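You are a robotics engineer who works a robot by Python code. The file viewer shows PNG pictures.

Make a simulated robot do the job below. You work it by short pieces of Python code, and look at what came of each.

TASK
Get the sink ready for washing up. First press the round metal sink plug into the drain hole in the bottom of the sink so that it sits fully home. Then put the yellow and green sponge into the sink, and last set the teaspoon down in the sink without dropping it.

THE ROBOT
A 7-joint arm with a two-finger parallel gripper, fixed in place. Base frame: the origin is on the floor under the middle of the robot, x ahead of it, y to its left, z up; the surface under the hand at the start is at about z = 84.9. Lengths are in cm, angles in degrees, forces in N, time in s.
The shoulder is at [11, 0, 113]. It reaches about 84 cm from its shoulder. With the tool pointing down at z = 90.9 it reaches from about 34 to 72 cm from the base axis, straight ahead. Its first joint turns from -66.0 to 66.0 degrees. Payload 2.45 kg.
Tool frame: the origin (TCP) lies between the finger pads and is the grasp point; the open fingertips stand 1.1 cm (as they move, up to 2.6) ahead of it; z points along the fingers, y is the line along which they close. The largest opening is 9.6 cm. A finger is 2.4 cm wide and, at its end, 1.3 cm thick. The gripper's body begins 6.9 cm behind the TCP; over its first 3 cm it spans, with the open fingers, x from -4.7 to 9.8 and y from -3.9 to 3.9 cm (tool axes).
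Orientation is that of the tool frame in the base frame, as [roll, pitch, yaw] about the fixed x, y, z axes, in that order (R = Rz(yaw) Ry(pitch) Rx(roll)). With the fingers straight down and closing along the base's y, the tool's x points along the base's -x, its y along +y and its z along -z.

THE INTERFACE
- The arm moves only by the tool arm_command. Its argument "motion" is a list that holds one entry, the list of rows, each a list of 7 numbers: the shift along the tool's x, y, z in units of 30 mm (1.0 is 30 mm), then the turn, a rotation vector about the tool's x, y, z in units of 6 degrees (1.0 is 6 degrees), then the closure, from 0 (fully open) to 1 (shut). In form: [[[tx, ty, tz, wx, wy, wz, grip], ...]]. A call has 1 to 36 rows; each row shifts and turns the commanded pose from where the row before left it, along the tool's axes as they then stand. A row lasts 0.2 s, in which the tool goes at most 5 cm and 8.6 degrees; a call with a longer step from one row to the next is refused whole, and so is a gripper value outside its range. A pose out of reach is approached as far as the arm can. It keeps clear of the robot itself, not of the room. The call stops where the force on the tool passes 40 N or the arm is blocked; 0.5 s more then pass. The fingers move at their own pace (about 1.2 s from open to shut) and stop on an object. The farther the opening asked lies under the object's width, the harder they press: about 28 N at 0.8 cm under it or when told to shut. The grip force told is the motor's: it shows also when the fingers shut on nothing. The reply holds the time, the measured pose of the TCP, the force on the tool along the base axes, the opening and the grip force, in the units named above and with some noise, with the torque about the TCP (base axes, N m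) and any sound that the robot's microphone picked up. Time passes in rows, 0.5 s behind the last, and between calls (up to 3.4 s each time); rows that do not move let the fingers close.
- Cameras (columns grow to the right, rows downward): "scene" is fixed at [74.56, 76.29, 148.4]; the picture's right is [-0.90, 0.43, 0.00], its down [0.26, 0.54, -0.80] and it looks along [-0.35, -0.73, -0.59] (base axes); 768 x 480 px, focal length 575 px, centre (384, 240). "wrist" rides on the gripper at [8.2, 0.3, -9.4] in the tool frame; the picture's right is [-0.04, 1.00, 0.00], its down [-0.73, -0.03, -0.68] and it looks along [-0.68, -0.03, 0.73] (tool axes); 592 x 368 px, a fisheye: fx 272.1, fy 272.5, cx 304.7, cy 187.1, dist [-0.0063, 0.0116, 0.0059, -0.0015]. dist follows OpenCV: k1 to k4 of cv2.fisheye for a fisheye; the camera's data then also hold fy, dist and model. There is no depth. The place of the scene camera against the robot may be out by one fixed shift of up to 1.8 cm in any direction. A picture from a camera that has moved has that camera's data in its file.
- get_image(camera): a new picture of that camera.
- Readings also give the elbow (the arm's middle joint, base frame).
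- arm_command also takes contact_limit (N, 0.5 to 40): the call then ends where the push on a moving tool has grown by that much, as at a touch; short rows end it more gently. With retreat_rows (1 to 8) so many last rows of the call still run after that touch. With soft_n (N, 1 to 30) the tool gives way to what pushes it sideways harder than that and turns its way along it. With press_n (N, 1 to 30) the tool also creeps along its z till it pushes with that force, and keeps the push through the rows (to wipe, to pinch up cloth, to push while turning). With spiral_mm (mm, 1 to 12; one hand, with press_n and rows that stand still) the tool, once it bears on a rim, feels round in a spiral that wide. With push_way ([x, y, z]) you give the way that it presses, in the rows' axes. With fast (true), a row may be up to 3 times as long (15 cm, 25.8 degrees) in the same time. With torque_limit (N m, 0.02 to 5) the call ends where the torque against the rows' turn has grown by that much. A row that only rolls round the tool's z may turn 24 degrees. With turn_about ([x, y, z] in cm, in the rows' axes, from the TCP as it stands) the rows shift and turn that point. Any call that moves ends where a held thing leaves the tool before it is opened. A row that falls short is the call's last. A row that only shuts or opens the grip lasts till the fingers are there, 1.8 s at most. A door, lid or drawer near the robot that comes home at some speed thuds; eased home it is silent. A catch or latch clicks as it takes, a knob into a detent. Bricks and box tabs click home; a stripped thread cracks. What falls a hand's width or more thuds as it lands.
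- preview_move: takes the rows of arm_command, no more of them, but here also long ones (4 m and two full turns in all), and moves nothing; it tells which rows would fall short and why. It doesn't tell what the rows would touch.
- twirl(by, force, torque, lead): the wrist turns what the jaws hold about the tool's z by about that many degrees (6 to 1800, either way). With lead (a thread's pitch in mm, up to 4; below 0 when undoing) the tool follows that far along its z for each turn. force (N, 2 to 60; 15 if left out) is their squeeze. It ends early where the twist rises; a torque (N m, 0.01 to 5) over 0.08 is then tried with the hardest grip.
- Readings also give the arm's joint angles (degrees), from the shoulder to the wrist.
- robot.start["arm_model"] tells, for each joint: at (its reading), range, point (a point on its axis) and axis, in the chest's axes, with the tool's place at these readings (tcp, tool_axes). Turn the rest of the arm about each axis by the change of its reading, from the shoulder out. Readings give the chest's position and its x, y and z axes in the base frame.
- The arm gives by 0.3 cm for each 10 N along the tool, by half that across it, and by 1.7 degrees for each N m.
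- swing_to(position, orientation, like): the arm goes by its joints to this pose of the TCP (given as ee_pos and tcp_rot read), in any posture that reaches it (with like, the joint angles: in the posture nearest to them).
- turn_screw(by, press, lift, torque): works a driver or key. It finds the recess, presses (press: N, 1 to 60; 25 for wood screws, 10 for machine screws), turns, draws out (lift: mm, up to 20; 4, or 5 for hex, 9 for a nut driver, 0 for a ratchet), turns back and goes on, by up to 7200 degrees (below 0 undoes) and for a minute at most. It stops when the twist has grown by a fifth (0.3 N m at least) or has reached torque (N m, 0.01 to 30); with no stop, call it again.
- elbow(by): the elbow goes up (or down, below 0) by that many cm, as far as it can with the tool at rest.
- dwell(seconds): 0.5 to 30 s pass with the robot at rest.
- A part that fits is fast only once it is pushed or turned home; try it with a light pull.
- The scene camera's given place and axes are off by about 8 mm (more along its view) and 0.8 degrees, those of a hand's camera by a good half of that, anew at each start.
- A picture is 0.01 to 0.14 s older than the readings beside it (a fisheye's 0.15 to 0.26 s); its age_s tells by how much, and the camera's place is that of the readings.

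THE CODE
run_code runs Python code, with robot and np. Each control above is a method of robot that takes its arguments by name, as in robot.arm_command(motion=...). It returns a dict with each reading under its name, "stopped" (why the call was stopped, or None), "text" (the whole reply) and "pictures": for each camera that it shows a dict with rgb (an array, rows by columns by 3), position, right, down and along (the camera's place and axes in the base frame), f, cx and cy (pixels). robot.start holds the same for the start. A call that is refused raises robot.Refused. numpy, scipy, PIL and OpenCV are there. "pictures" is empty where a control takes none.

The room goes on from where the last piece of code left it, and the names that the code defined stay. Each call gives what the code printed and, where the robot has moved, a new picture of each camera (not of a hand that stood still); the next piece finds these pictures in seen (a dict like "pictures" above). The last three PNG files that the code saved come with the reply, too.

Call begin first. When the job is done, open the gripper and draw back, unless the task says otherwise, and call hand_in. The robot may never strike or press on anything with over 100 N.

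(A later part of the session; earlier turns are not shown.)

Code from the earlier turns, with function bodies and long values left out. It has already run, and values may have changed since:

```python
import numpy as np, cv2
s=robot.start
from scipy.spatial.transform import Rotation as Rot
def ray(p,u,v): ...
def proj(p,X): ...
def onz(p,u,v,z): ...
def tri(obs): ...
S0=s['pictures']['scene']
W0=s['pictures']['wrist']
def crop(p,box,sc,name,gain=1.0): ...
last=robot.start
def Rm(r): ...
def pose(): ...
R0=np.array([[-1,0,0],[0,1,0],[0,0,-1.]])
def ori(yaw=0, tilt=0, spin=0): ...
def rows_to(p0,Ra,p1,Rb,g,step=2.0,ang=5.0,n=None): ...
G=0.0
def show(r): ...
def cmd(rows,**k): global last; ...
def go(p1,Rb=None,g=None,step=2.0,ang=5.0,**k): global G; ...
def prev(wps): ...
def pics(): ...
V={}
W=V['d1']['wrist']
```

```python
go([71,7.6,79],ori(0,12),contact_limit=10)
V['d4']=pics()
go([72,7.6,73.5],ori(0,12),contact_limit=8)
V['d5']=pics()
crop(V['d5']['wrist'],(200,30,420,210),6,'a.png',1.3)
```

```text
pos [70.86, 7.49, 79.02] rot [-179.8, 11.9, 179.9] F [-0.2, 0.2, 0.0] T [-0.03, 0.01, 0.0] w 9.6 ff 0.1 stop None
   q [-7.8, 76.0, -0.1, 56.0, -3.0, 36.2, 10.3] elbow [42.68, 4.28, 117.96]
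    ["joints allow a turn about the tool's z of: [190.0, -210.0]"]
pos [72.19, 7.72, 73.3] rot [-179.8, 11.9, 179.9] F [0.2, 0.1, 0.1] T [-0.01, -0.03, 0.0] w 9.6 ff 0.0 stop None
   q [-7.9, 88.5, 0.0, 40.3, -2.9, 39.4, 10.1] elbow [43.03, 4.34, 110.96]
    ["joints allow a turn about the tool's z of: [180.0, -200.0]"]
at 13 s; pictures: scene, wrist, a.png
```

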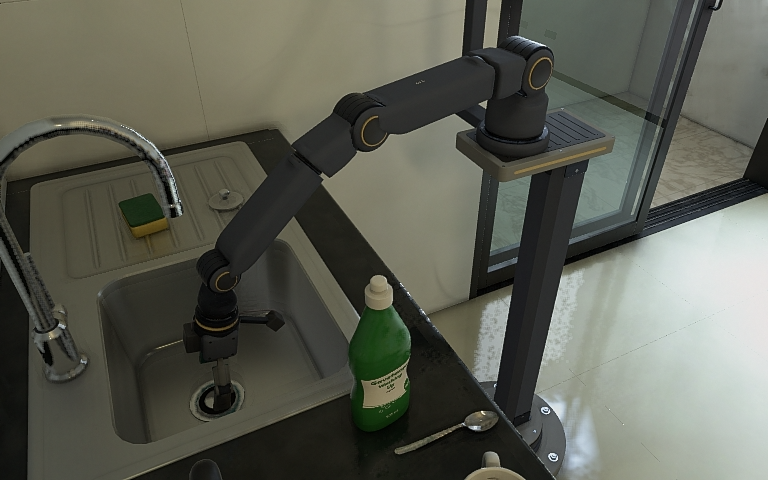

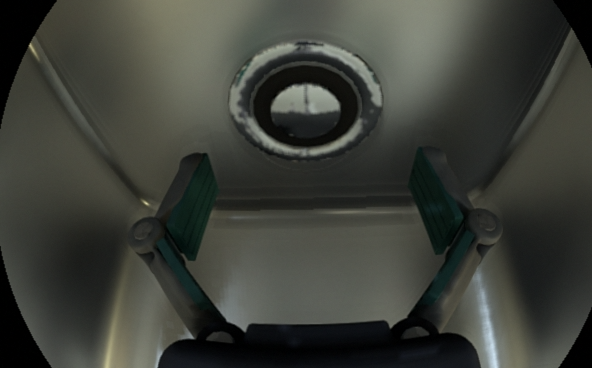

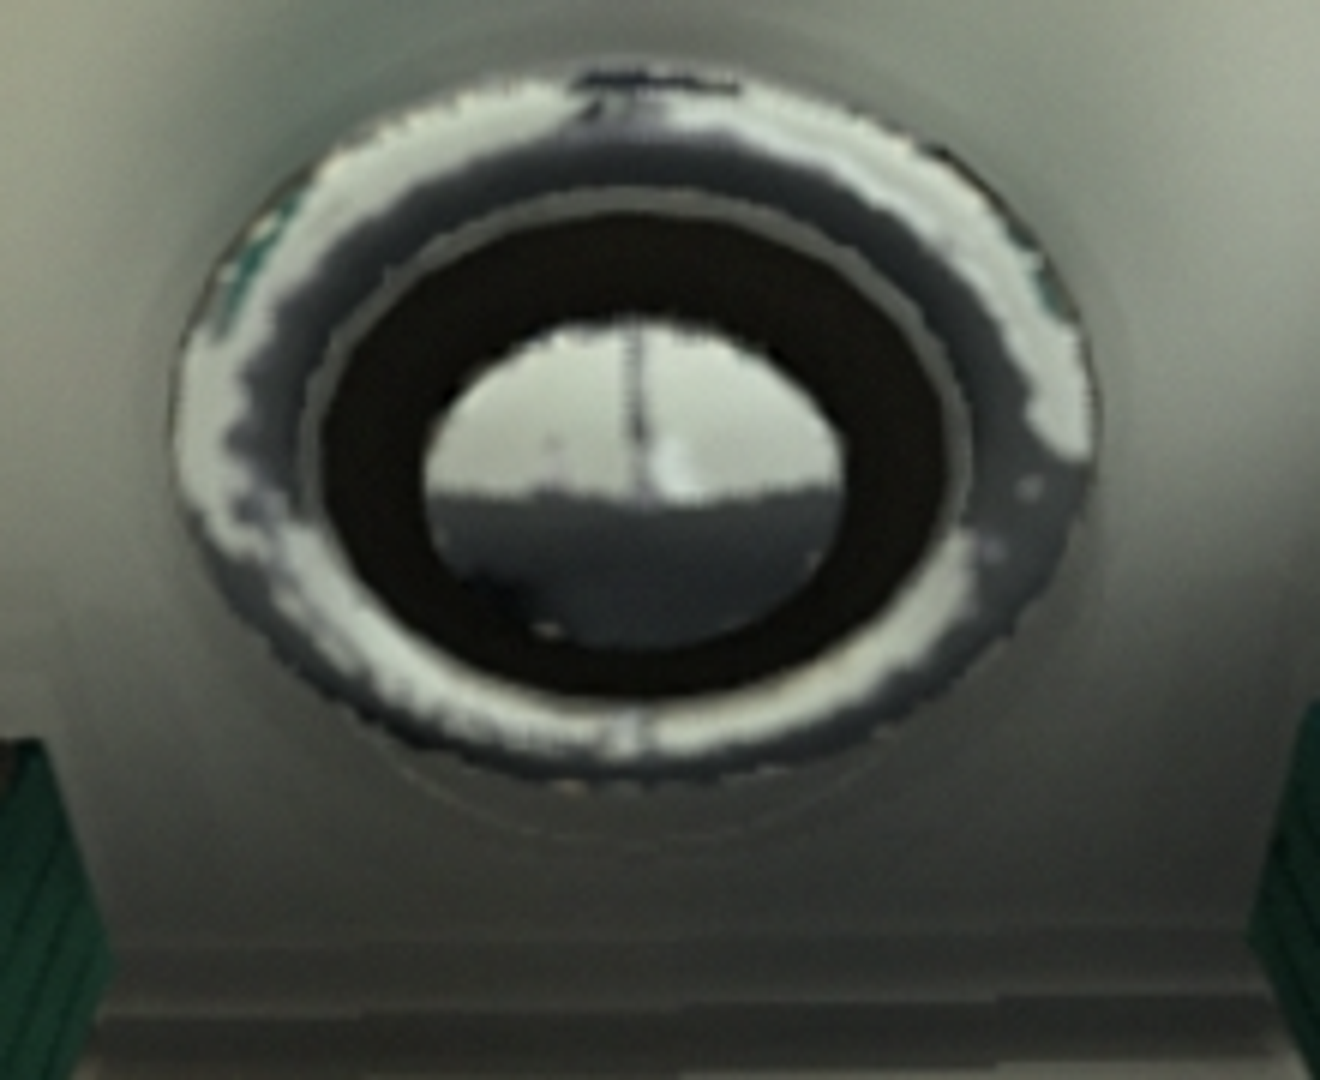

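```python
from scipy.optimize import least_squares
from scipy.ndimage import map_coordinates
def circ(c,r,n=72):
    a=np.linspace(0,2*np.pi,n,endpoint=False);return np.c_[c[0]+r*np.cos(a),c[1]+r*np.sin(a),np.full(n,c[2])]
def black_edge(p,seed):
    g=p['rgb'].astype(float).mean(2)
    u,v,ru,rv=seed;pts=[]
    for a in np.linspace(0,2*np.pi,60,endpoint=False):
        t=np.linspace(0.78,1.2,85)
        xs=u+ru*t*np.cos(a);ys=v+rv*t*np.sin(a)
        pr=map_coordinates(g,[ys,xs],order=1)
        i0=np.argmin(pr[:45]);lo=pr[i0];hi=pr[i0:].max()
        th=lo+min(0.5*(hi-lo),25)
        j=i0+np.argmax(pr[i0:]>th)
        pts.append((xs[j],ys[j]))
    return np.array(pts)
seeds={'d1':(320,139.3,18.5,15.5),'d2':(312,95,25.5,20.3),'d3':(309,81.5,32,26.5),'d5':(305.3,105.4,52,41)}
E={k:black_edge(V[k]['wrist'],sd) for k,sd in seeds.items()}
def res(x,keys):
    out=[]
    for k in keys:
        P=np.array([onz(V[k]['wrist'],u,v,x[2]) for u,v in E[k]])
        out.append(np.hypot(P[:,0]-x[0],P[:,1]-x[1])-x[3])
    return np.concatenate(out)
f=least_squares(res,[72,7.7,68.5,2.6],args=(list(E),),loss='soft_l1',f_scale=0.05);print(f.x,np.std(f.fun))
for k in E:
    for z in(f.x[2],):
        ff=least_squares(lambda y:res([y[0],y[1],z,y[2]],[k]),[72,7.7,2.6],loss='soft_l1',f_scale=0.05);print(k,z,ff.x,np.std(ff.fun))
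D=f.x.copy()
W=V['d5']['wrist']
print('outer flange',onz(W,228,101,D[2]),onz(W,383,100,D[2]),onz(W,305,40,D[2]),onz(W,305,161,D[2]))
print('inner',onz(W,270.5,109,D[2]),onz(W,340.5,109,D[2]),onz(W,305,82.5,D[2]),onz(W,305,138,D[2]))
```

```text
[72.24  7.74 68.49  3.03] 0.10746540900457552
d1 68.487296700358 [72.26  7.8   3.  ] 0.024887427535773804
d2 68.487296700358 [72.49  7.74  3.04] 0.01521937895504662
d3 68.487296700358 [72.2   7.67  3.03] 0.014323362557658623
d5 68.487296700358 [72.13  7.76  3.03] 0.01730455157854182
outer flange [71.08  3.39 68.49] [71.42 12.22 68.49] [67.69  7.93 68.49] [76.63  7.55 68.49]
inner [71.9   5.76 68.49] [72.09  9.79 68.49] [70.2   7.82 68.49] [74.38  7.64 68.49]
at 13 s; pictures: none, as the robot has not moved
```

```python
def path(wps,g=None,step=2.0,ang=5.0,**k):
    global G
    if g is not None:G=g
    p0,Ra=pose();rows=[]
    for p1,Rb in wps:
        rows+=rows_to(p0,Ra,p1,Rb,G,step,ang);p0=np.array(p1,float);Ra=Rb
    while rows:
        r=cmd(rows[:36],**k);rows=rows[36:]
        if r['stopped']:break
    return r
def still(t=0.6):
    global last
    last=robot.dwell(seconds=t);show(last);return last
path([([71,7.6,79],ori(0,12)),([68,7.5,83],ori(0,12)),([63,7,88],ori(0,12)),([56,4,97],ori(0,5))])
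go([54,-26,97],ori(0,0))
still()
V['p1']=pics()
crop(V['p1']['wrist'],(180,20,420,280),5,'a.png',1.3)
```

```text
pos [56.08, 3.65, 97.27] rot [179.8, 5.1, -179.7] F [-1.0, -0.4, -0.4] T [0.02, -0.01, 0.0] w 9.6 ff 0.1 stop None
   q [-3.6, 34.3, 1.7, 101.3, -1.9, 39.4, 6.2] elbow [31.22, 1.5, 138.14]
    ["joints allow a turn about the tool's z of: [210.0, -220.0]"]
pos [53.67, -25.75, 96.94] rot [179.8, 0.2, -180.0] F [-0.3, 0.6, 0.4] T [0.04, 0.02, -0.01] w 9.6 ff 0.1 stop None
   q [32.0, 43.9, 1.2, 83.1, -0.6, 52.8, -30.7] elbow [31.73, -12.78, 134.08]
    ["joints allow a turn about the tool's z of: [240.0, -170.0]"]
pos [53.68, -25.77, 96.94] rot [179.7, -0.1, 179.9] F [-0.4, 0.6, 0.1] T [0.04, 0.02, 0.04] w 9.6 ff 0.0 stop None
   q [31.9, 44.2, 1.1, 82.5, -0.7, 53.5, -30.6] elbow [32.02, -12.69, 134.05]
    ['mean force: [-0.13, 0.04, -0.02]']
at 21 s; pictures: scene, wrist, a.png
```

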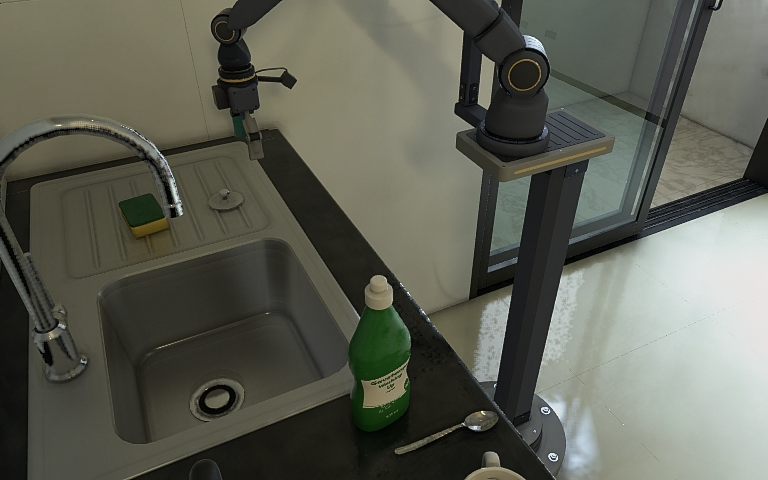

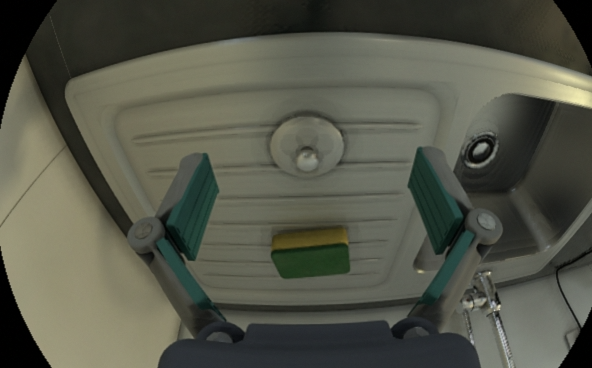

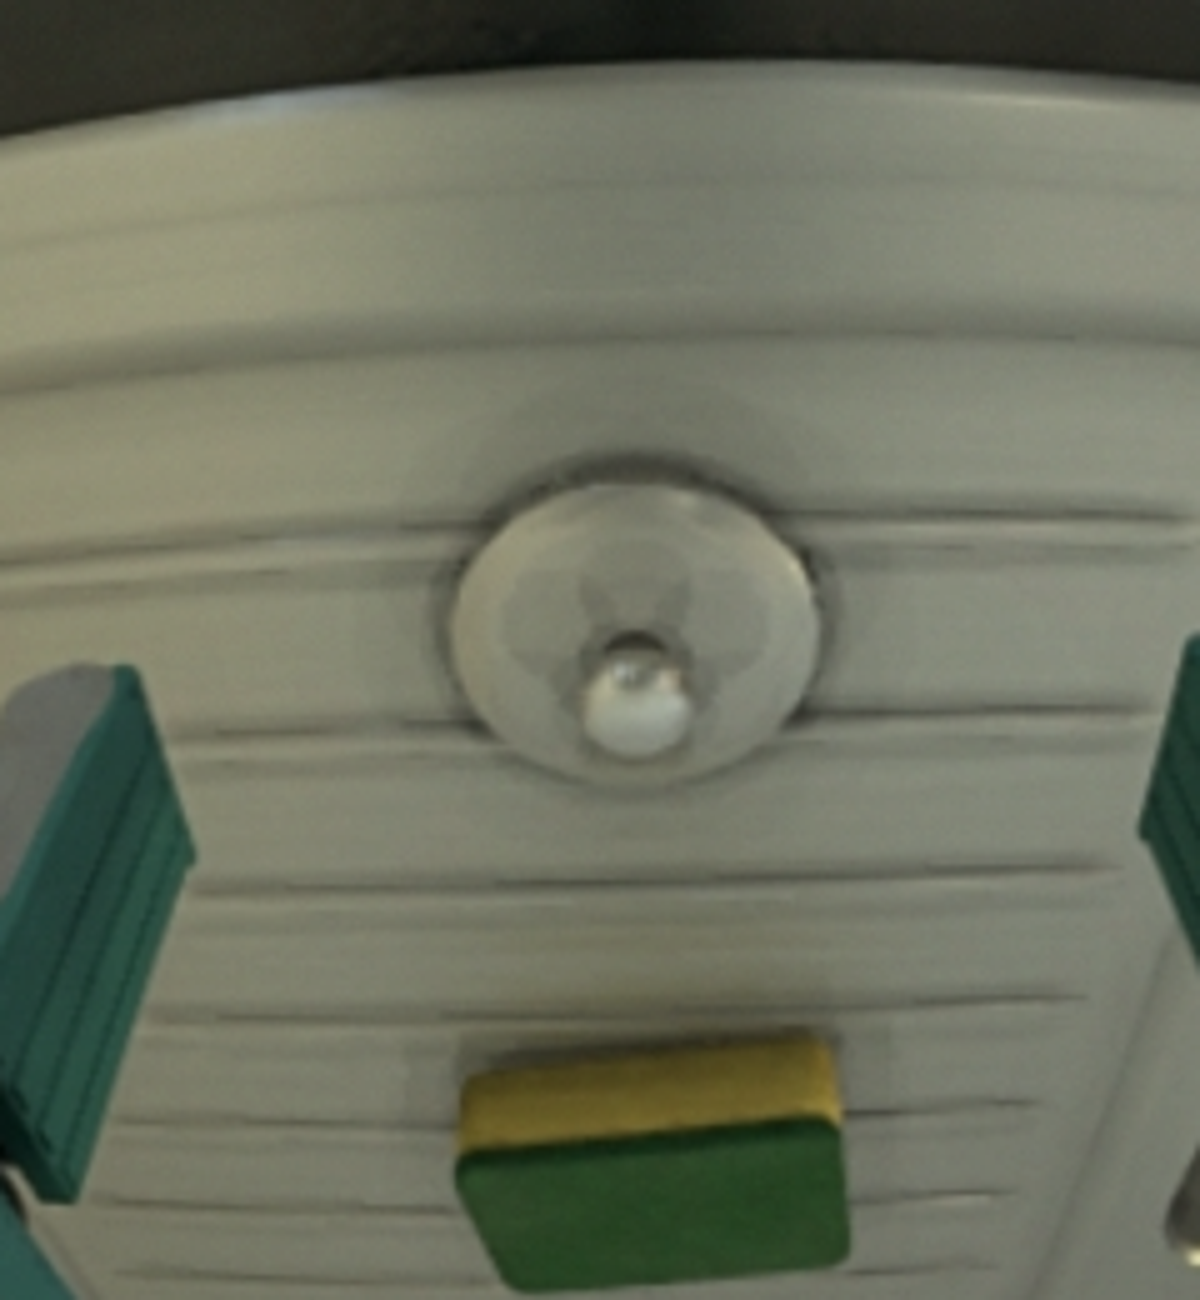

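```python
W=V['p1']['wrist']
print('knob',tri([(S0,224.3,193),(W,307.4,160.8),(V['d1']['wrist'],46,161)]),tri([(W,307.4,160.8),(V['d1']['wrist'],46,161)]))
go([55,-26.5,90],ori(0,15))
still()
V['p2']=pics()
crop(V['p2']['wrist'],(210,70,400,240),6,'a.png',1.3)
```

```text
knob (array([ 60.28, -26.01,  87.34]), [0.65, 0.37, 0.43]) (array([ 59.77, -25.69,  87.54]), [0.07, 0.07])
pos [55.1, -26.66, 89.92] rot [-179.9, 14.9, 180.0] F [0.6, 0.4, 1.2] T [0.02, 0.04, 0.02] w 9.6 ff 0.2 stop None
   q [40.5, 48.8, 8.5, 92.6, 4.7, 26.8, -39.5] elbow [30.94, -16.42, 132.2]
    ["joints allow a turn about the tool's z of: [250.0, -170.0]"]
pos [55.08, -26.67, 89.95] rot [-179.9, 14.8, 180.0] F [0.4, -1.0, -0.8] T [0.0, 0.01, -0.01] w 9.6 ff 0.0 stop None
   q [40.5, 48.8, 8.4, 92.6, 4.7, 26.8, -39.5] elbow [30.94, -16.42, 132.2]
    ['mean force: [0.3, 0.28, 0.07]']
at 23 s; pictures: scene, wrist, a.png
```

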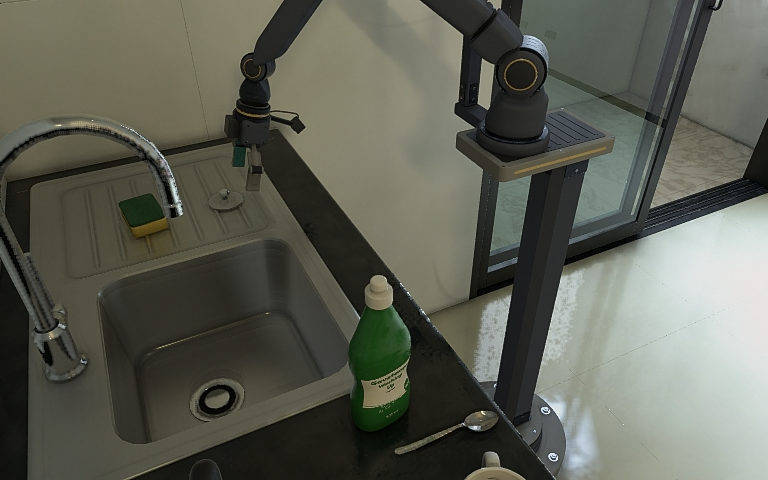

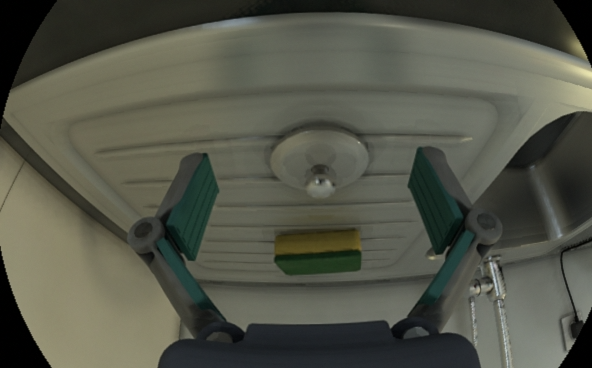

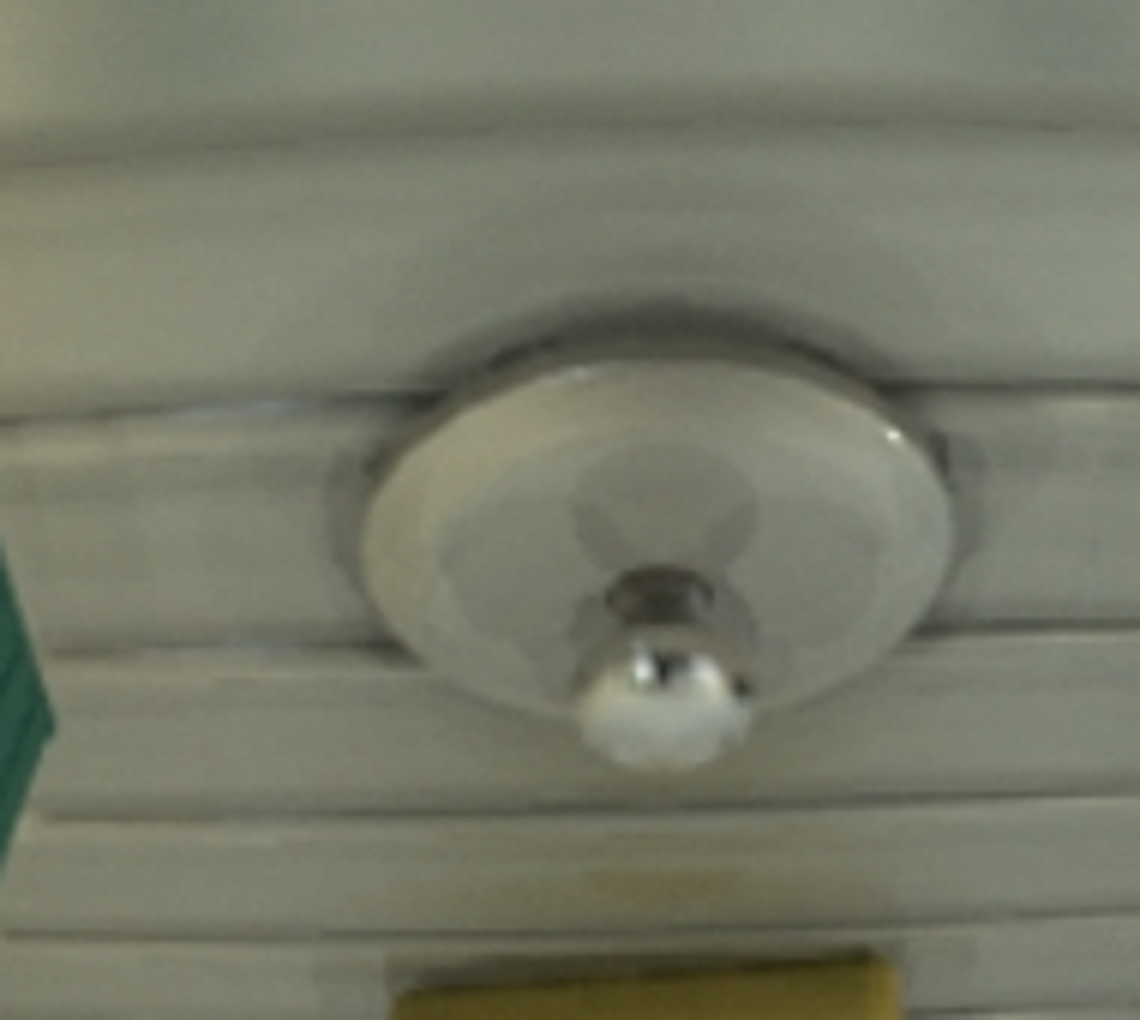

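```python
go([55.5,-26,89.5],ori(0,36),contact_limit=8)
still()
V['p3']=pics()
crop(V['p3']['wrist'],(220,70,400,220),6,'a.png',1.4)
path([([56,-24,92],ori(0,15)),([58.5,-21,92],ori(-45,15))])
still()
V['p4']=pics()
crop(V['p4']['wrist'],(210,60,400,230),6,'b.png',1.4)
```

```text
pos [55.52, -26.04, 89.52] rot [-180.0, 36.1, 180.0] F [1.1, 0.0, 0.2] T [-0.01, 0.0, -0.01] w 9.6 ff 0.1 stop None
   q [45.5, 48.0, 7.9, 106.8, 98.7, 17.3, -136.3] elbow [29.45, -18.12, 132.45]
    ["joints allow a turn about the tool's z of: [360.0, -40.0]"]
pos [55.52, -26.05, 89.5] rot [179.9, 36.1, -179.9] F [0.0, -1.5, 0.6] T [0.01, 0.0, -0.02] w 9.6 ff 0.0 stop None
   q [45.4, 48.0, 7.8, 106.7, 98.4, 17.5, -136.2] elbow [29.45, -18.12, 132.45]
    ['mean force: [0.34, -0.14, 0.03]']
pos [58.5, -20.98, 92.01] rot [179.8, 14.9, 134.7] F [-0.4, 0.6, -1.0] T [0.02, 0.01, 0.0] w 9.6 ff 0.2 stop None
   q [-7.0, 54.6, -42.8, 93.1, 49.2, 36.2, -11.3] elbow [38.73, 1.77, 130.02]
    ["joints allow a turn about the tool's z of: [190.0, -240.0]"]
pos [58.51, -20.97, 92.0] rot [180.0, 15.1, 135.1] F [-0.9, 0.6, 0.0] T [0.01, 0.0, 0.0] w 9.6 ff 0.0 stop None
   q [-7.0, 54.5, -42.7, 93.2, 49.2, 36.1, -11.6] elbow [38.57, 1.36, 129.89]
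    ['mean force: [-0.46, -0.01, -0.12]']
at 30 s; pictures: scene, wrist, a.png, b.png
```

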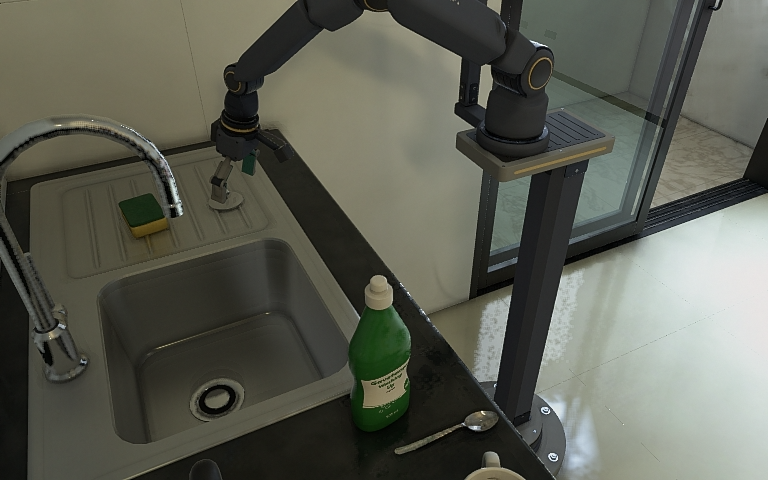

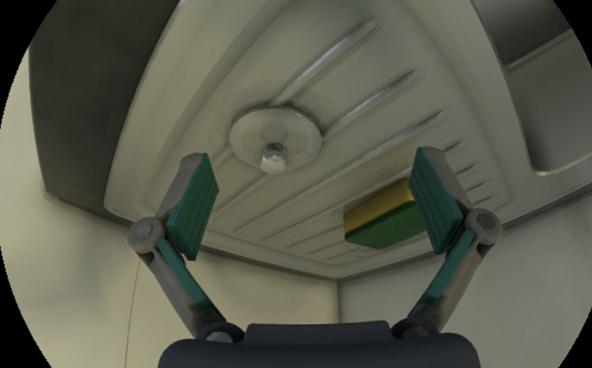

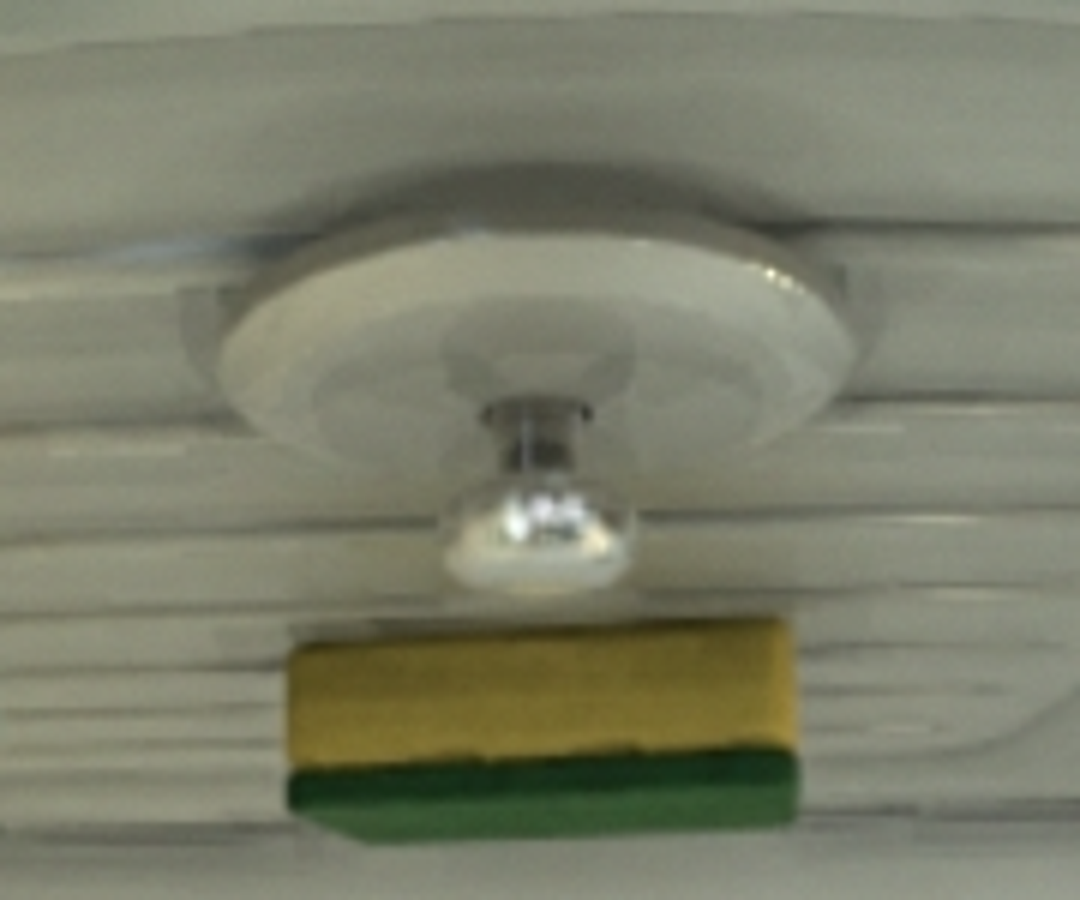

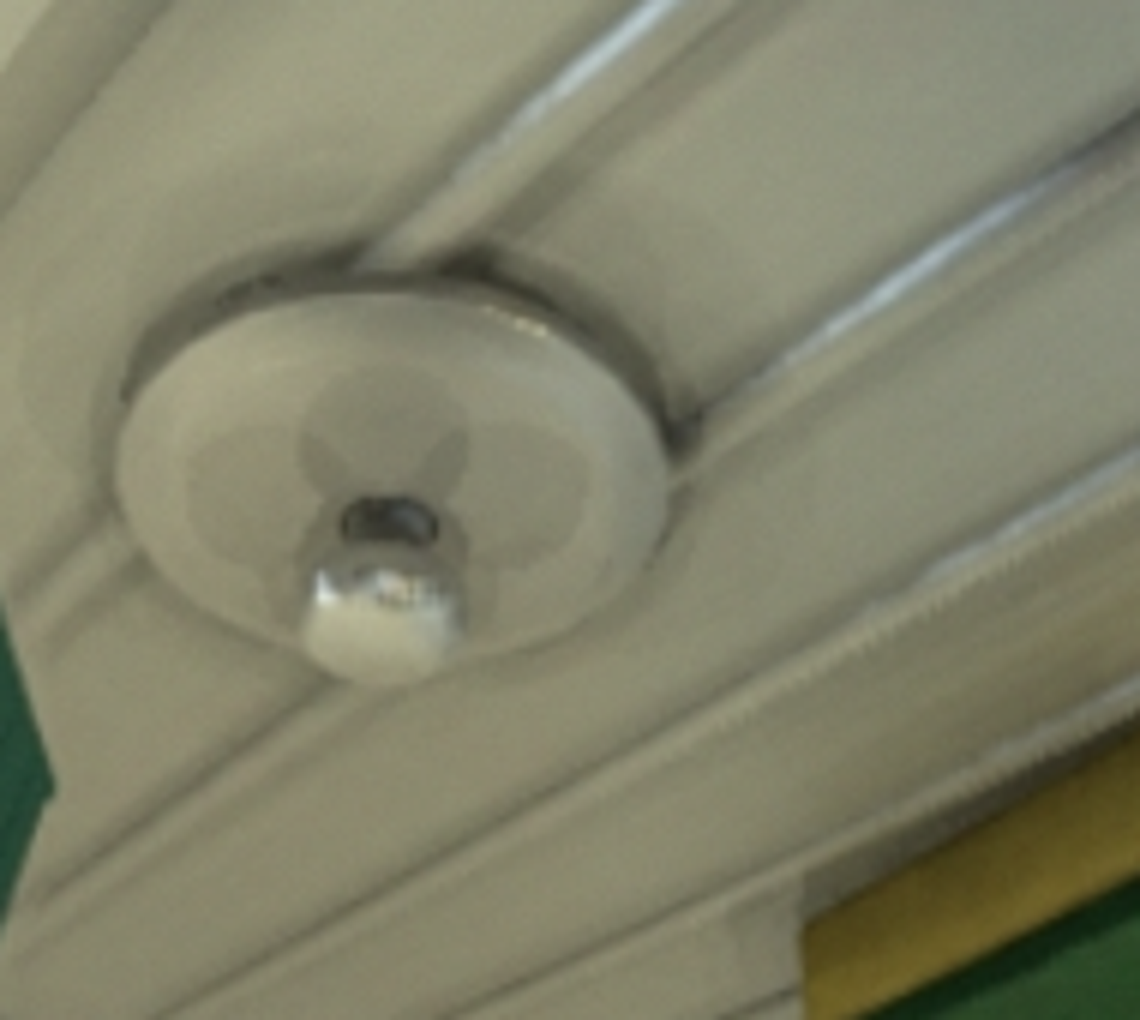

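```python
w=lambda k:V[k]['wrist']
def cp(x0,y0,sc,x,y): return (x0+x/sc-0.5,y0+y/sc-0.5)
kn=[(w('p1'),*cp(180,20,5,637,705)),(w('p2'),*cp(210,70,6,664,700)),(w('p3'),*cp(220,70,6,540,535)),(w('p4'),*cp(210,60,6,382,615))]
K,e=tri(kn);print('knob',K,e)
print('neck base',tri([(w('p2'),*cp(210,70,6,659,598)),(w('p3'),*cp(220,70,6,537,412)),(w('p4'),*cp(210,60,6,390,525))]))
Ed={'p1':[cp(180,20,5,*q) for q in[(452,635),(820,625),(636,482),(636,787),(500,530),(775,530),(500,745),(775,740)]],
'p2':[cp(210,70,6,*q) for q in[(362,555),(952,530),(660,358),(420,435),(900,432),(420,660),(900,640)]],
'p3':[cp(220,70,6,*q) for q in[(218,375),(857,350),(540,232),(300,272),(780,275),(260,435),(820,410)]],
'p4':[cp(210,60,6,*q) for q in[(118,470),(668,495),(385,292),(200,335),(580,350),(200,615),(580,620)]]}
def res2(x):
    out=[]
    for k in Ed:
        P=np.array([onz(w(k),u,v,x[2]) for u,v in Ed[k]]);out.append(np.hypot(P[:,0]-x[0],P[:,1]-x[1])-x[3])
    return np.concatenate(out)
f=least_squares(res2,[60,-26,85.5,3.4]);print('disc',f.x,f.fun.std())
def onx(p,u,v,x):
    o,d=ray(p,u,v);return o+d*(x-o[0])/d[0]
for n,q in dict(top=(540,598),left=(444,535),right=(638,530),neckL=(503,450),neckR=(575,450),kb=(540,478),nb=(537,412)).items():
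    print(n,onx(w('p3'),*cp(220,70,6,*q),K[0]))
for n,q in dict(rimtop=(540,232),rimbot=(540,205),shadow=(540,165)).items():
    print(n,onx(w('p3'),*cp(220,70,6,*q),f.x[0]-f.x[3]))
```

```text
knob [ 60.17 -25.79  87.19] [0.08, 0.01, 0.04, 0.12]
neck base (array([ 60.26, -25.82,  85.76]), [0.05, 0.06, 0.11])
disc [ 60.14 -25.82  85.4    3.49] 0.10892738209332646
top [ 60.17 -25.82  87.85]
left [ 60.17 -26.83  87.12]
right [ 60.17 -24.75  87.12]
neckL [ 60.17 -26.18  86.17]
neckR [ 60.17 -25.39  86.19]
kb [ 60.17 -25.78  86.51]
nb [ 60.17 -25.79  85.74]
rimtop [ 56.65 -25.7   85.35]
rimbot [ 56.65 -25.69  85.07]
shadow [ 56.65 -25.68  84.65]
at 30 s; pictures: none, as the robot has not moved
```

```python
K=np.array([60.17,-25.8,87.2])
Rg=ori(-20,10)
go(K-Rg[:,2]*6.0,Rg)
G=1-2.0/9.6
cmd([[0,0,0,0,0,0,G]])
still()
V['g1']=pics()
crop(V['g1']['wrist'],(210,70,410,270),5,'a.png',1.4)
crop(V['g1']['scene'],(180,130,280,230),9,'b.png',1.6)
```

```text
pos [59.11, -25.43, 93.01] rot [-179.8, 10.0, 159.6] F [0.0, 0.6, 0.1] T [0.0, 0.01, 0.0] w 9.6 ff 0.1 stop None
   q [6.4, 55.4, -36.6, 81.5, 43.7, 46.8, -36.3] elbow [38.54, -4.67, 129.43]
    ["joints allow a turn about the tool's z of: [220.0, -200.0]"]
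pos [59.12, -25.42, 92.98] rot [-179.8, 10.2, 159.8] F [0.0, 0.0, 0.1] T [-0.02, 0.01, 0.03] w 2.0 ff 0.0 stop None
   q [6.4, 55.4, -36.5, 81.5, 43.7, 46.7, -36.4] elbow [38.54, -4.67, 129.43]
    ['mean force: [-0.01, 0.22, -0.02]', "joints allow a turn about the tool's z of: [220.0, -200.0]"]
pos [59.12, -25.42, 92.98] rot [-179.8, 10.2, 159.8] F [0.5, -0.5, 0.7] T [-0.01, -0.01, 0.0] w 2.0 ff 0.0 stop None
   q [6.4, 55.4, -36.5, 81.5, 43.7, 46.7, -36.4] elbow [38.54, -4.67, 129.43]
    ['mean force: [-0.35, -0.02, -0.05]']
at 33 s; pictures: scene, wrist, a.png, b.png
```

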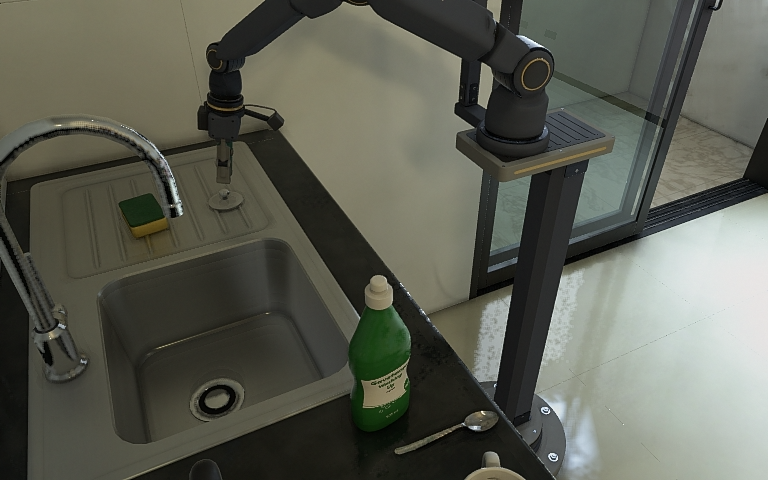

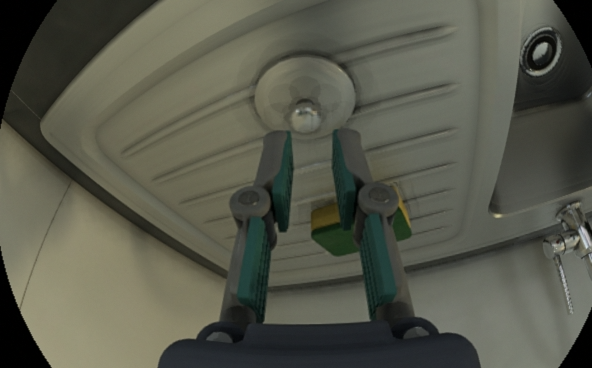

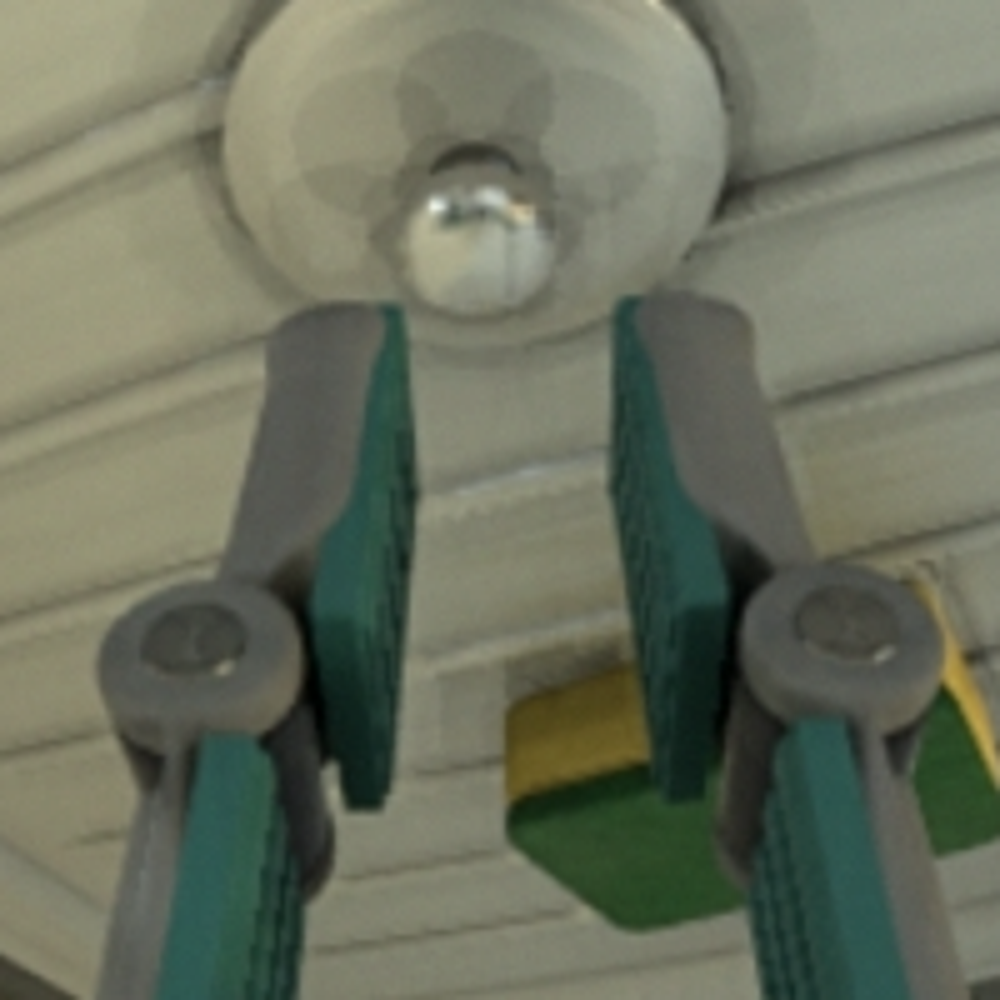

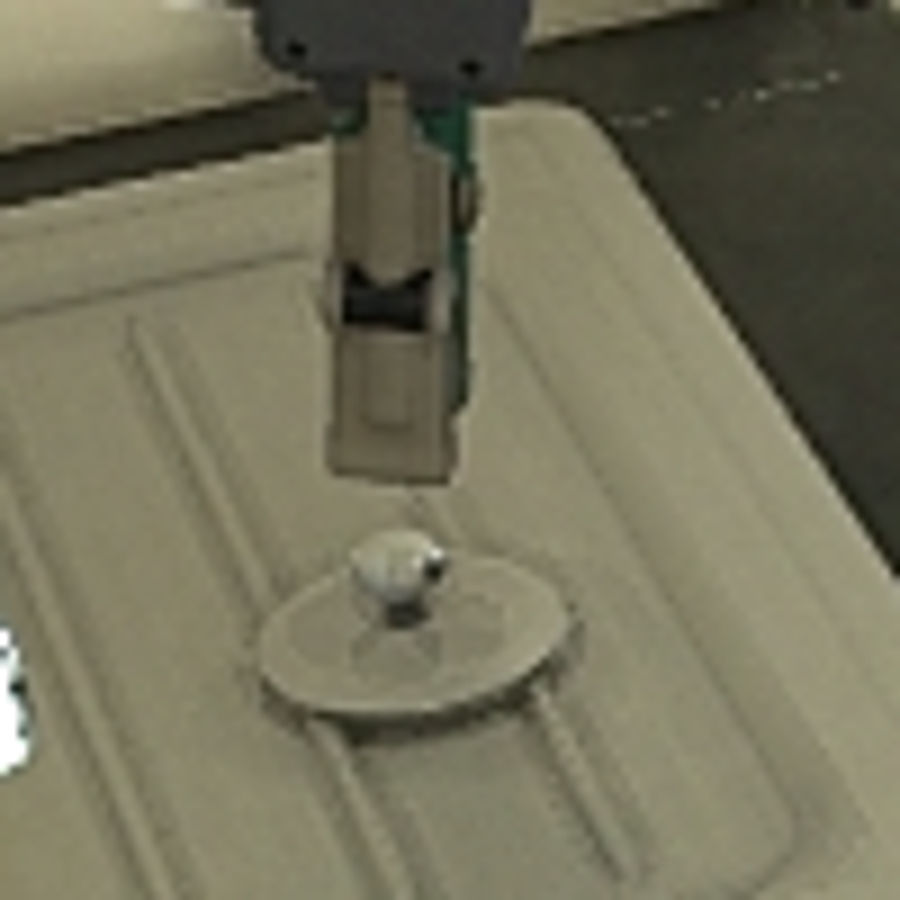

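```python
p0,Ra=pose();W=w('g1')
def toolray(p,u,v,p0,Ra):
    o,d=ray(p,u,v);return Ra.T@(o-p0),Ra.T@d
def toolx(p,uv,x,p0,Ra):
    o,d=toolray(p,*uv,p0,Ra);return o+d*(x-o[0])/d[0]
for n,q,x in[('Lnear',(403,307),1.2),('Rnear',(616,298),1.2),('Lfar',(418,490),-1.2),('Rfar',(610,483),-1.2),('knob',(478,245),0)]:
    print(n,toolx(W,cp(210,70,5,*q),x,p0,Ra))
print('knob pred',Ra.T@(K-p0),proj(W,K),cp(210,70,5,478,245))
ps,Rs=np.array(s['ee_pos']),Rm(s['tcp_rot'])
for n,q,x in[('Lnear',(622,460),1.2),('Rnear',(1255,443),1.2),('Lfar',(658,572),-1.2),('Rfar',(1224,553),-1.2)]:
    print(n,toolx(W0,cp(0,0,3,*q),x,ps,Rs))
```

```text
Lnear [ 1.2  -0.79  2.47]
Rnear [1.2  1.37 2.51]
Lfar [-1.2 -0.8  2.5]
Rfar [-1.2   1.35  2.52]
knob [ 0.   -0.08  5.97]
knob pred [-0.08  0.03  5.89] [[306.81 120.11]] (305.1, 118.5)
Lnear [ 1.2  -4.68  0.71]
Rnear [1.2  5.35 0.71]
Lfar [-1.2  -4.65  0.67]
Rfar [-1.2   5.34  0.78]
at 33 s; pictures: none, as the robot has not moved
```

```python
def corr(p,c):
    # c: shift (cam axes, cm) and rotvec (deg)
    C=np.c_[p['right'],p['down'],p['along']]
    C2=C@Rot.from_rotvec(np.radians(c[3:6])).as_matrix()
    q=dict(p);q['position']=np.array(p['position'])+C@np.array(c[:3]);q['right'],q['down'],q['along']=C2.T
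    return q
fo=[((622,460),(1,-1)),((1255,443),(1,1)),((658,572),(-1,-1)),((1224,553),(-1,1))]
fn=[((403,307),(1,-1)),((616,298),(1,1)),((418,490),(-1,-1)),((610,483),(-1,1))]
pg,Rgm=pose()
knobs=[('p1',cp(180,20,5,637,705)),('p2',cp(210,70,6,664,700)),('p3',cp(220,70,6,540,535)),('p4',cp(210,60,6,382,615)),('g1',cp(210,70,5,478,245))]
Ed['g1']=[cp(210,70,5,*q) for q in[(223,150),(728,140),(480,350),(260,30),(695,30),(280,280),(680,270)]]
def resBA(x):
    c=x[:6];Kk=x[6:9];Dd=x[9:13];zo,zn,b,hw=x[13:17];zd,rd=x[17:19]
    out=[c[:3]/0.35,c[3:]/0.35,[(zo-1.1)/0.2,(zn-2.55)/0.15,b/0.08,(hw-1.2)/0.05]]
    for q,(sx,sy) in fo:
        out.append((proj(corr(W0,c),ps+Rs@np.array([sx*hw,sy*(4.8+b),zo]))[0]-cp(0,0,3,*q))/1.0)
    for q,(sx,sy) in fn:
        out.append((proj(corr(w('g1'),c),pg+Rgm@np.array([sx*hw,sy*(1.0+b),zn]))[0]-cp(210,70,5,*q))/1.0)
    for k,uv in knobs: out.append((proj(corr(w(k),c),Kk)[0]-uv)/1.5)
    for k in Ed:
        pc=corr(w(k),c);P=np.array([onz(pc,u,v,zd) for u,v in Ed[k]]);out.append((np.hypot(P[:,0]-Kk[0],P[:,1]-Kk[1])-rd)/0.2)
    for k in E:
        pc=corr(w(k),c);P=np.array([onz(pc,u,v,Dd[2]) for u,v in E[k][::6]]);out.append((np.hypot(P[:,0]-Dd[0],P[:,1]-Dd[1])-Dd[3])/0.25)
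    return np.concatenate([np.ravel(o) for o in out])
x0=np.r_[np.zeros(6),K,D,1.1,2.55,0,1.2,85.4,3.5]
f=least_squares(resBA,x0);x=f.x
sd=np.sqrt(np.diag(np.linalg.inv(f.jac.T@f.jac)))
print('cam',x[:6],sd[:6]);print('knob',x[6:9],sd[6:9]);print('drain',x[9:13],sd[9:13]);print(x[13:],sd[13:]);print(f.fun[:36])
CC=x[:6].copy();K2=x[6:9].copy();D2=x[9:13].copy()
print('knob in tool',Rgm.T@(K2-pg))
```

```text
cam [-0.26 -0.06  0.43  0.12 -0.17  0.17] [0.06 0.1  0.13 0.21 0.21 0.2 ]
knob [ 60.03 -26.12  87.13] [0.07 0.04 0.1 ]
drain [72.4   7.42 68.29  3.01] [0.44 0.08 0.58 0.09]
[ 0.82  2.57  0.06  1.17 85.38  3.41] [0.11 0.11 0.03 0.02 0.09 0.04]
[-0.74 -0.17  1.24  0.34 -0.48  0.47 -1.39  0.14  0.73 -0.62 -0.09  0.25
 -1.05 -0.5  -0.24 -0.25 -0.38  0.52  0.17 -0.29  0.42  0.02  0.48  0.05
  0.88  0.14 -0.38 -0.05  0.   -0.18 -0.08 -0.05 -0.81 -0.09  0.63  0.39]
knob in tool [-0.04 -0.32  5.96]
at 33 s; pictures: none, as the robot has not moved
```

```python
G=1-3.8/9.6
cmd([[0,0,0,0,0,0,G]])
go(K2-Rg[:,2]*4.0,Rg,step=1.0)
go(K2-Rg[:,2]*1.6,Rg,step=0.4,contact_limit=3)
still()
V['g2']=pics()
crop(V['g2']['wrist'],(210,70,410,270),5,'a.png',1.4)
crop(V['g2']['scene'],(180,130,280,230),9,'b.png',1.6)
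p0,Ra=pose();print(Ra.T@(K2-p0))
```

```text
pos [59.12, -25.42, 92.98] rot [-179.8, 10.2, 159.8] F [0.2, -0.1, 0.0] T [-0.01, 0.0, 0.02] w 3.8 ff 0.1 stop None
   q [6.4, 55.4, -36.5, 81.5, 43.7, 46.7, -36.4] elbow [38.54, -4.67, 129.43]
    ['mean force: [0.06, 0.15, -0.15]', "joints allow a turn about the tool's z of: [220.0, -200.0]"]
pos [59.44, -25.95, 91.29] rot [-179.8, 10.2, 159.8] F [-0.5, 0.2, 0.2] T [-0.01, -0.02, 0.0] w 3.8 ff 0.1 stop None
   q [7.8, 57.9, -35.3, 79.8, 44.4, 45.7, -36.9] elbow [38.91, -5.43, 128.41]
    ["joints allow a turn about the tool's z of: [220.0, -200.0]"]
pos [59.7, -25.86, 88.62] rot [179.5, 9.7, 160.2] F [0.0, -0.4, 0.0] T [0.0, 0.0, -0.01] w 3.8 ff 0.0 stop None
   q [9.3, 61.1, -33.1, 78.1, 45.4, 44.1, -37.7] elbow [39.69, -6.3, 126.65]
    ["joints allow a turn about the tool's z of: [220.0, -200.0]"]
pos [59.71, -25.87, 88.67] rot [179.5, 9.7, 160.2] F [0.7, -0.1, 0.7] T [0.03, -0.02, -0.01] w 3.8 ff 0.1 stop None
   q [9.3, 61.1, -33.2, 78.2, 45.4, 44.1, -37.7] elbow [39.79, -6.25, 126.5]
    ['mean force: [0.47, -0.18, -0.12]']
[-0.12 -0.14  1.59]
at 37 s; pictures: scene, wrist, a.png, b.png
```

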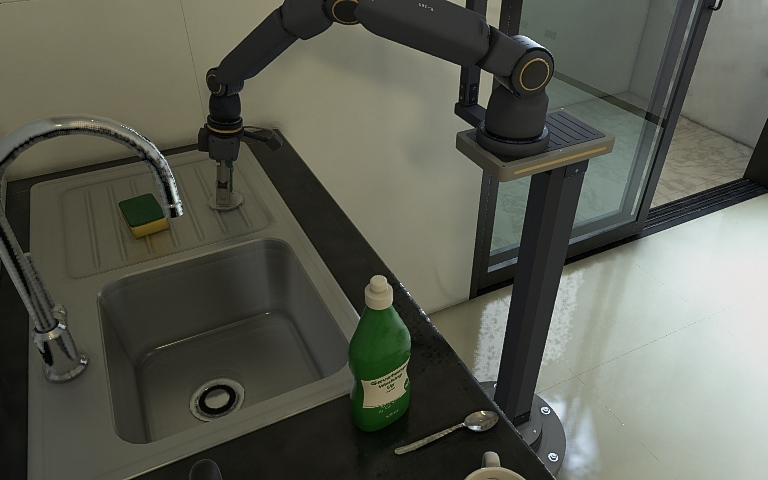

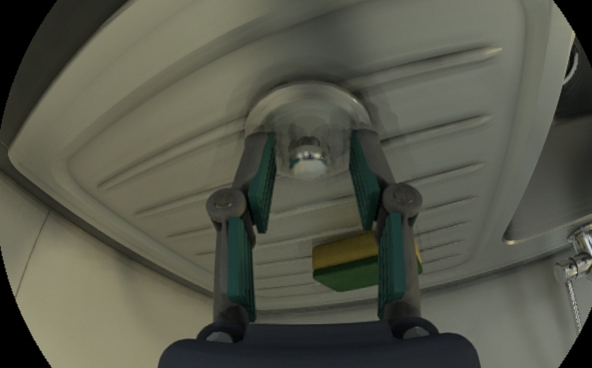

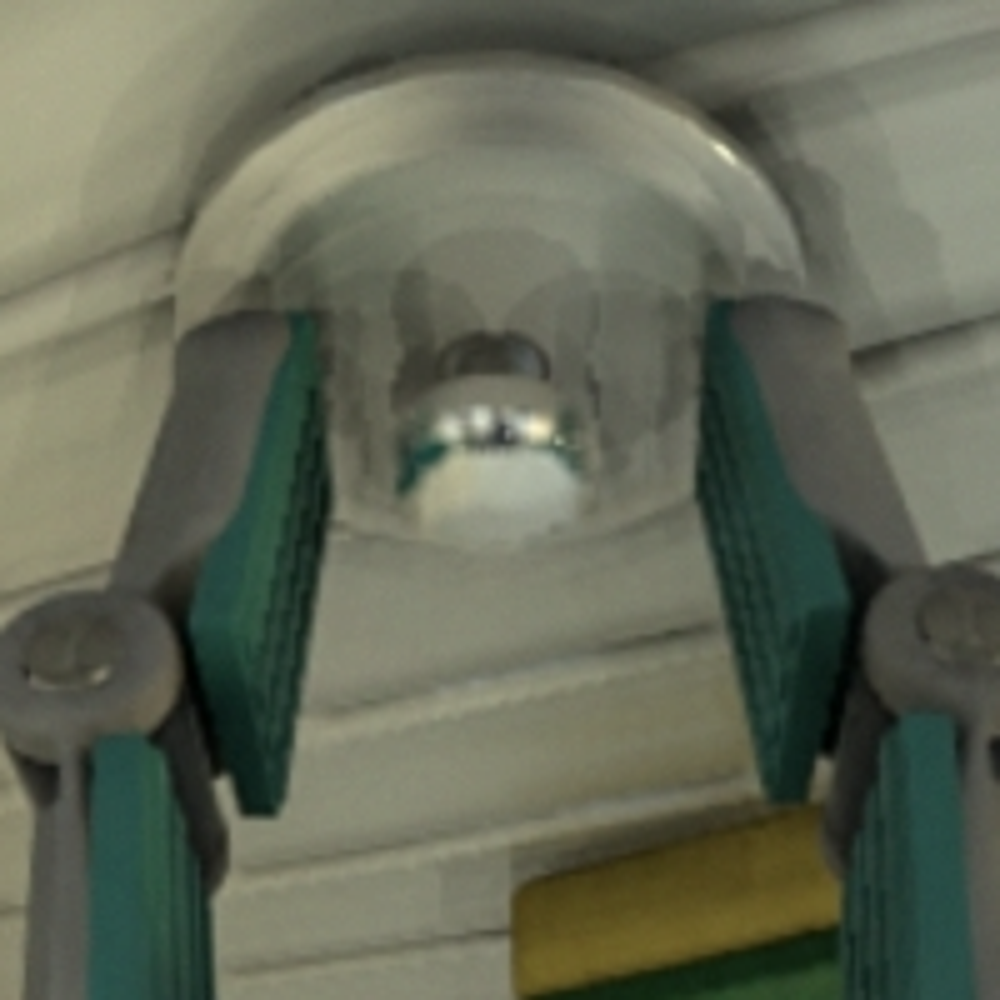

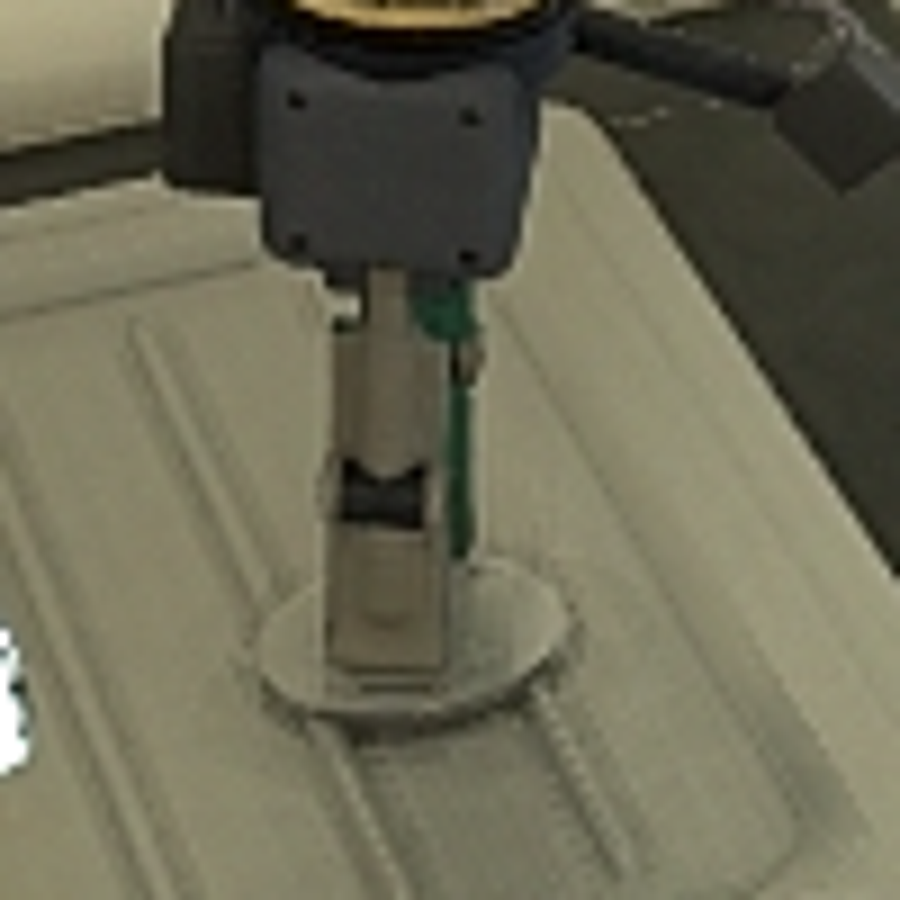

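```python
cmd([[-0.08/3,-0.17/3,0.05/3,0,0,0,G]])
G=1-1.7/9.6
cmd([[0,0,0,0,0,0,1-2.6/9.6]])
cmd([[0,0,0,0,0,0,G]])
G=1.0
cmd([[0,0,0,0,0,0,G]])
still()
V['g3']=pics();pgr,Rgr=pose()
crop(V['g3']['wrist'],(210,70,410,270),5,'a.png',1.4)
```

```text
pos [59.84, -26.06, 88.59] rot [179.6, 9.7, 160.1] F [1.0, 0.4, 0.1] T [0.0, 0.03, 0.0] w 3.8 ff 0.1 stop None
   q [9.5, 61.2, -33.2, 77.8, 45.3, 44.3, -37.7] elbow [39.5, -6.12, 126.54]
    ["joints allow a turn about the tool's z of: [220.0, -200.0]"]
pos [59.83, -26.06, 88.59] rot [179.5, 9.8, 160.1] F [-1.0, -0.1, 0.5] T [0.02, -0.02, -0.01] w 2.58 ff 0.1 stop None
   q [9.5, 61.2, -33.2, 77.8, 45.4, 44.3, -37.7] elbow [39.5, -6.12, 126.54]
    ['mean force: [0.21, 0.04, 0.17]', "joints allow a turn about the tool's z of: [220.0, -200.0]"]
pos [59.83, -26.07, 88.59] rot [179.5, 9.8, 160.1] F [0.1, -0.2, 0.2] T [0.01, 0.03, 0.03] w 1.97 ff 6.7 stop None
   q [9.5, 61.2, -33.2, 77.8, 45.3, 44.3, -37.7] elbow [39.5, -6.12, 126.54]
    ['mean force: [0.0, -0.15, 0.06]', "joints allow a turn about the tool's z of: [220.0, -200.0]"]
pos [59.83, -26.07, 88.59] rot [179.5, 9.8, 160.1] F [-0.4, -0.2, -0.5] T [0.04, -0.04, 0.0] w 1.97 ff 28.1 stop None
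   q [9.5, 61.2, -33.2, 77.8, 45.3, 44.3, -37.7] elbow [39.85, -6.38, 126.41]
    ['mean force: [-0.27, -0.15, 0.08]', "joints allow a turn about the tool's z of: [220.0, -200.0]"]
pos [59.83, -26.07, 88.59] rot [179.5, 9.8, 160.1] F [-0.3, 0.1, -0.4] T [0.03, -0.03, -0.02] w 1.97 ff 27.3 stop None
   q [9.5, 61.2, -33.2, 77.8, 45.4, 44.3, -37.7] elbow [39.87, -6.28, 126.93]
    ['mean force: [-0.18, -0.69, -0.28]']
at 41 s; pictures: scene, wrist, a.png
```

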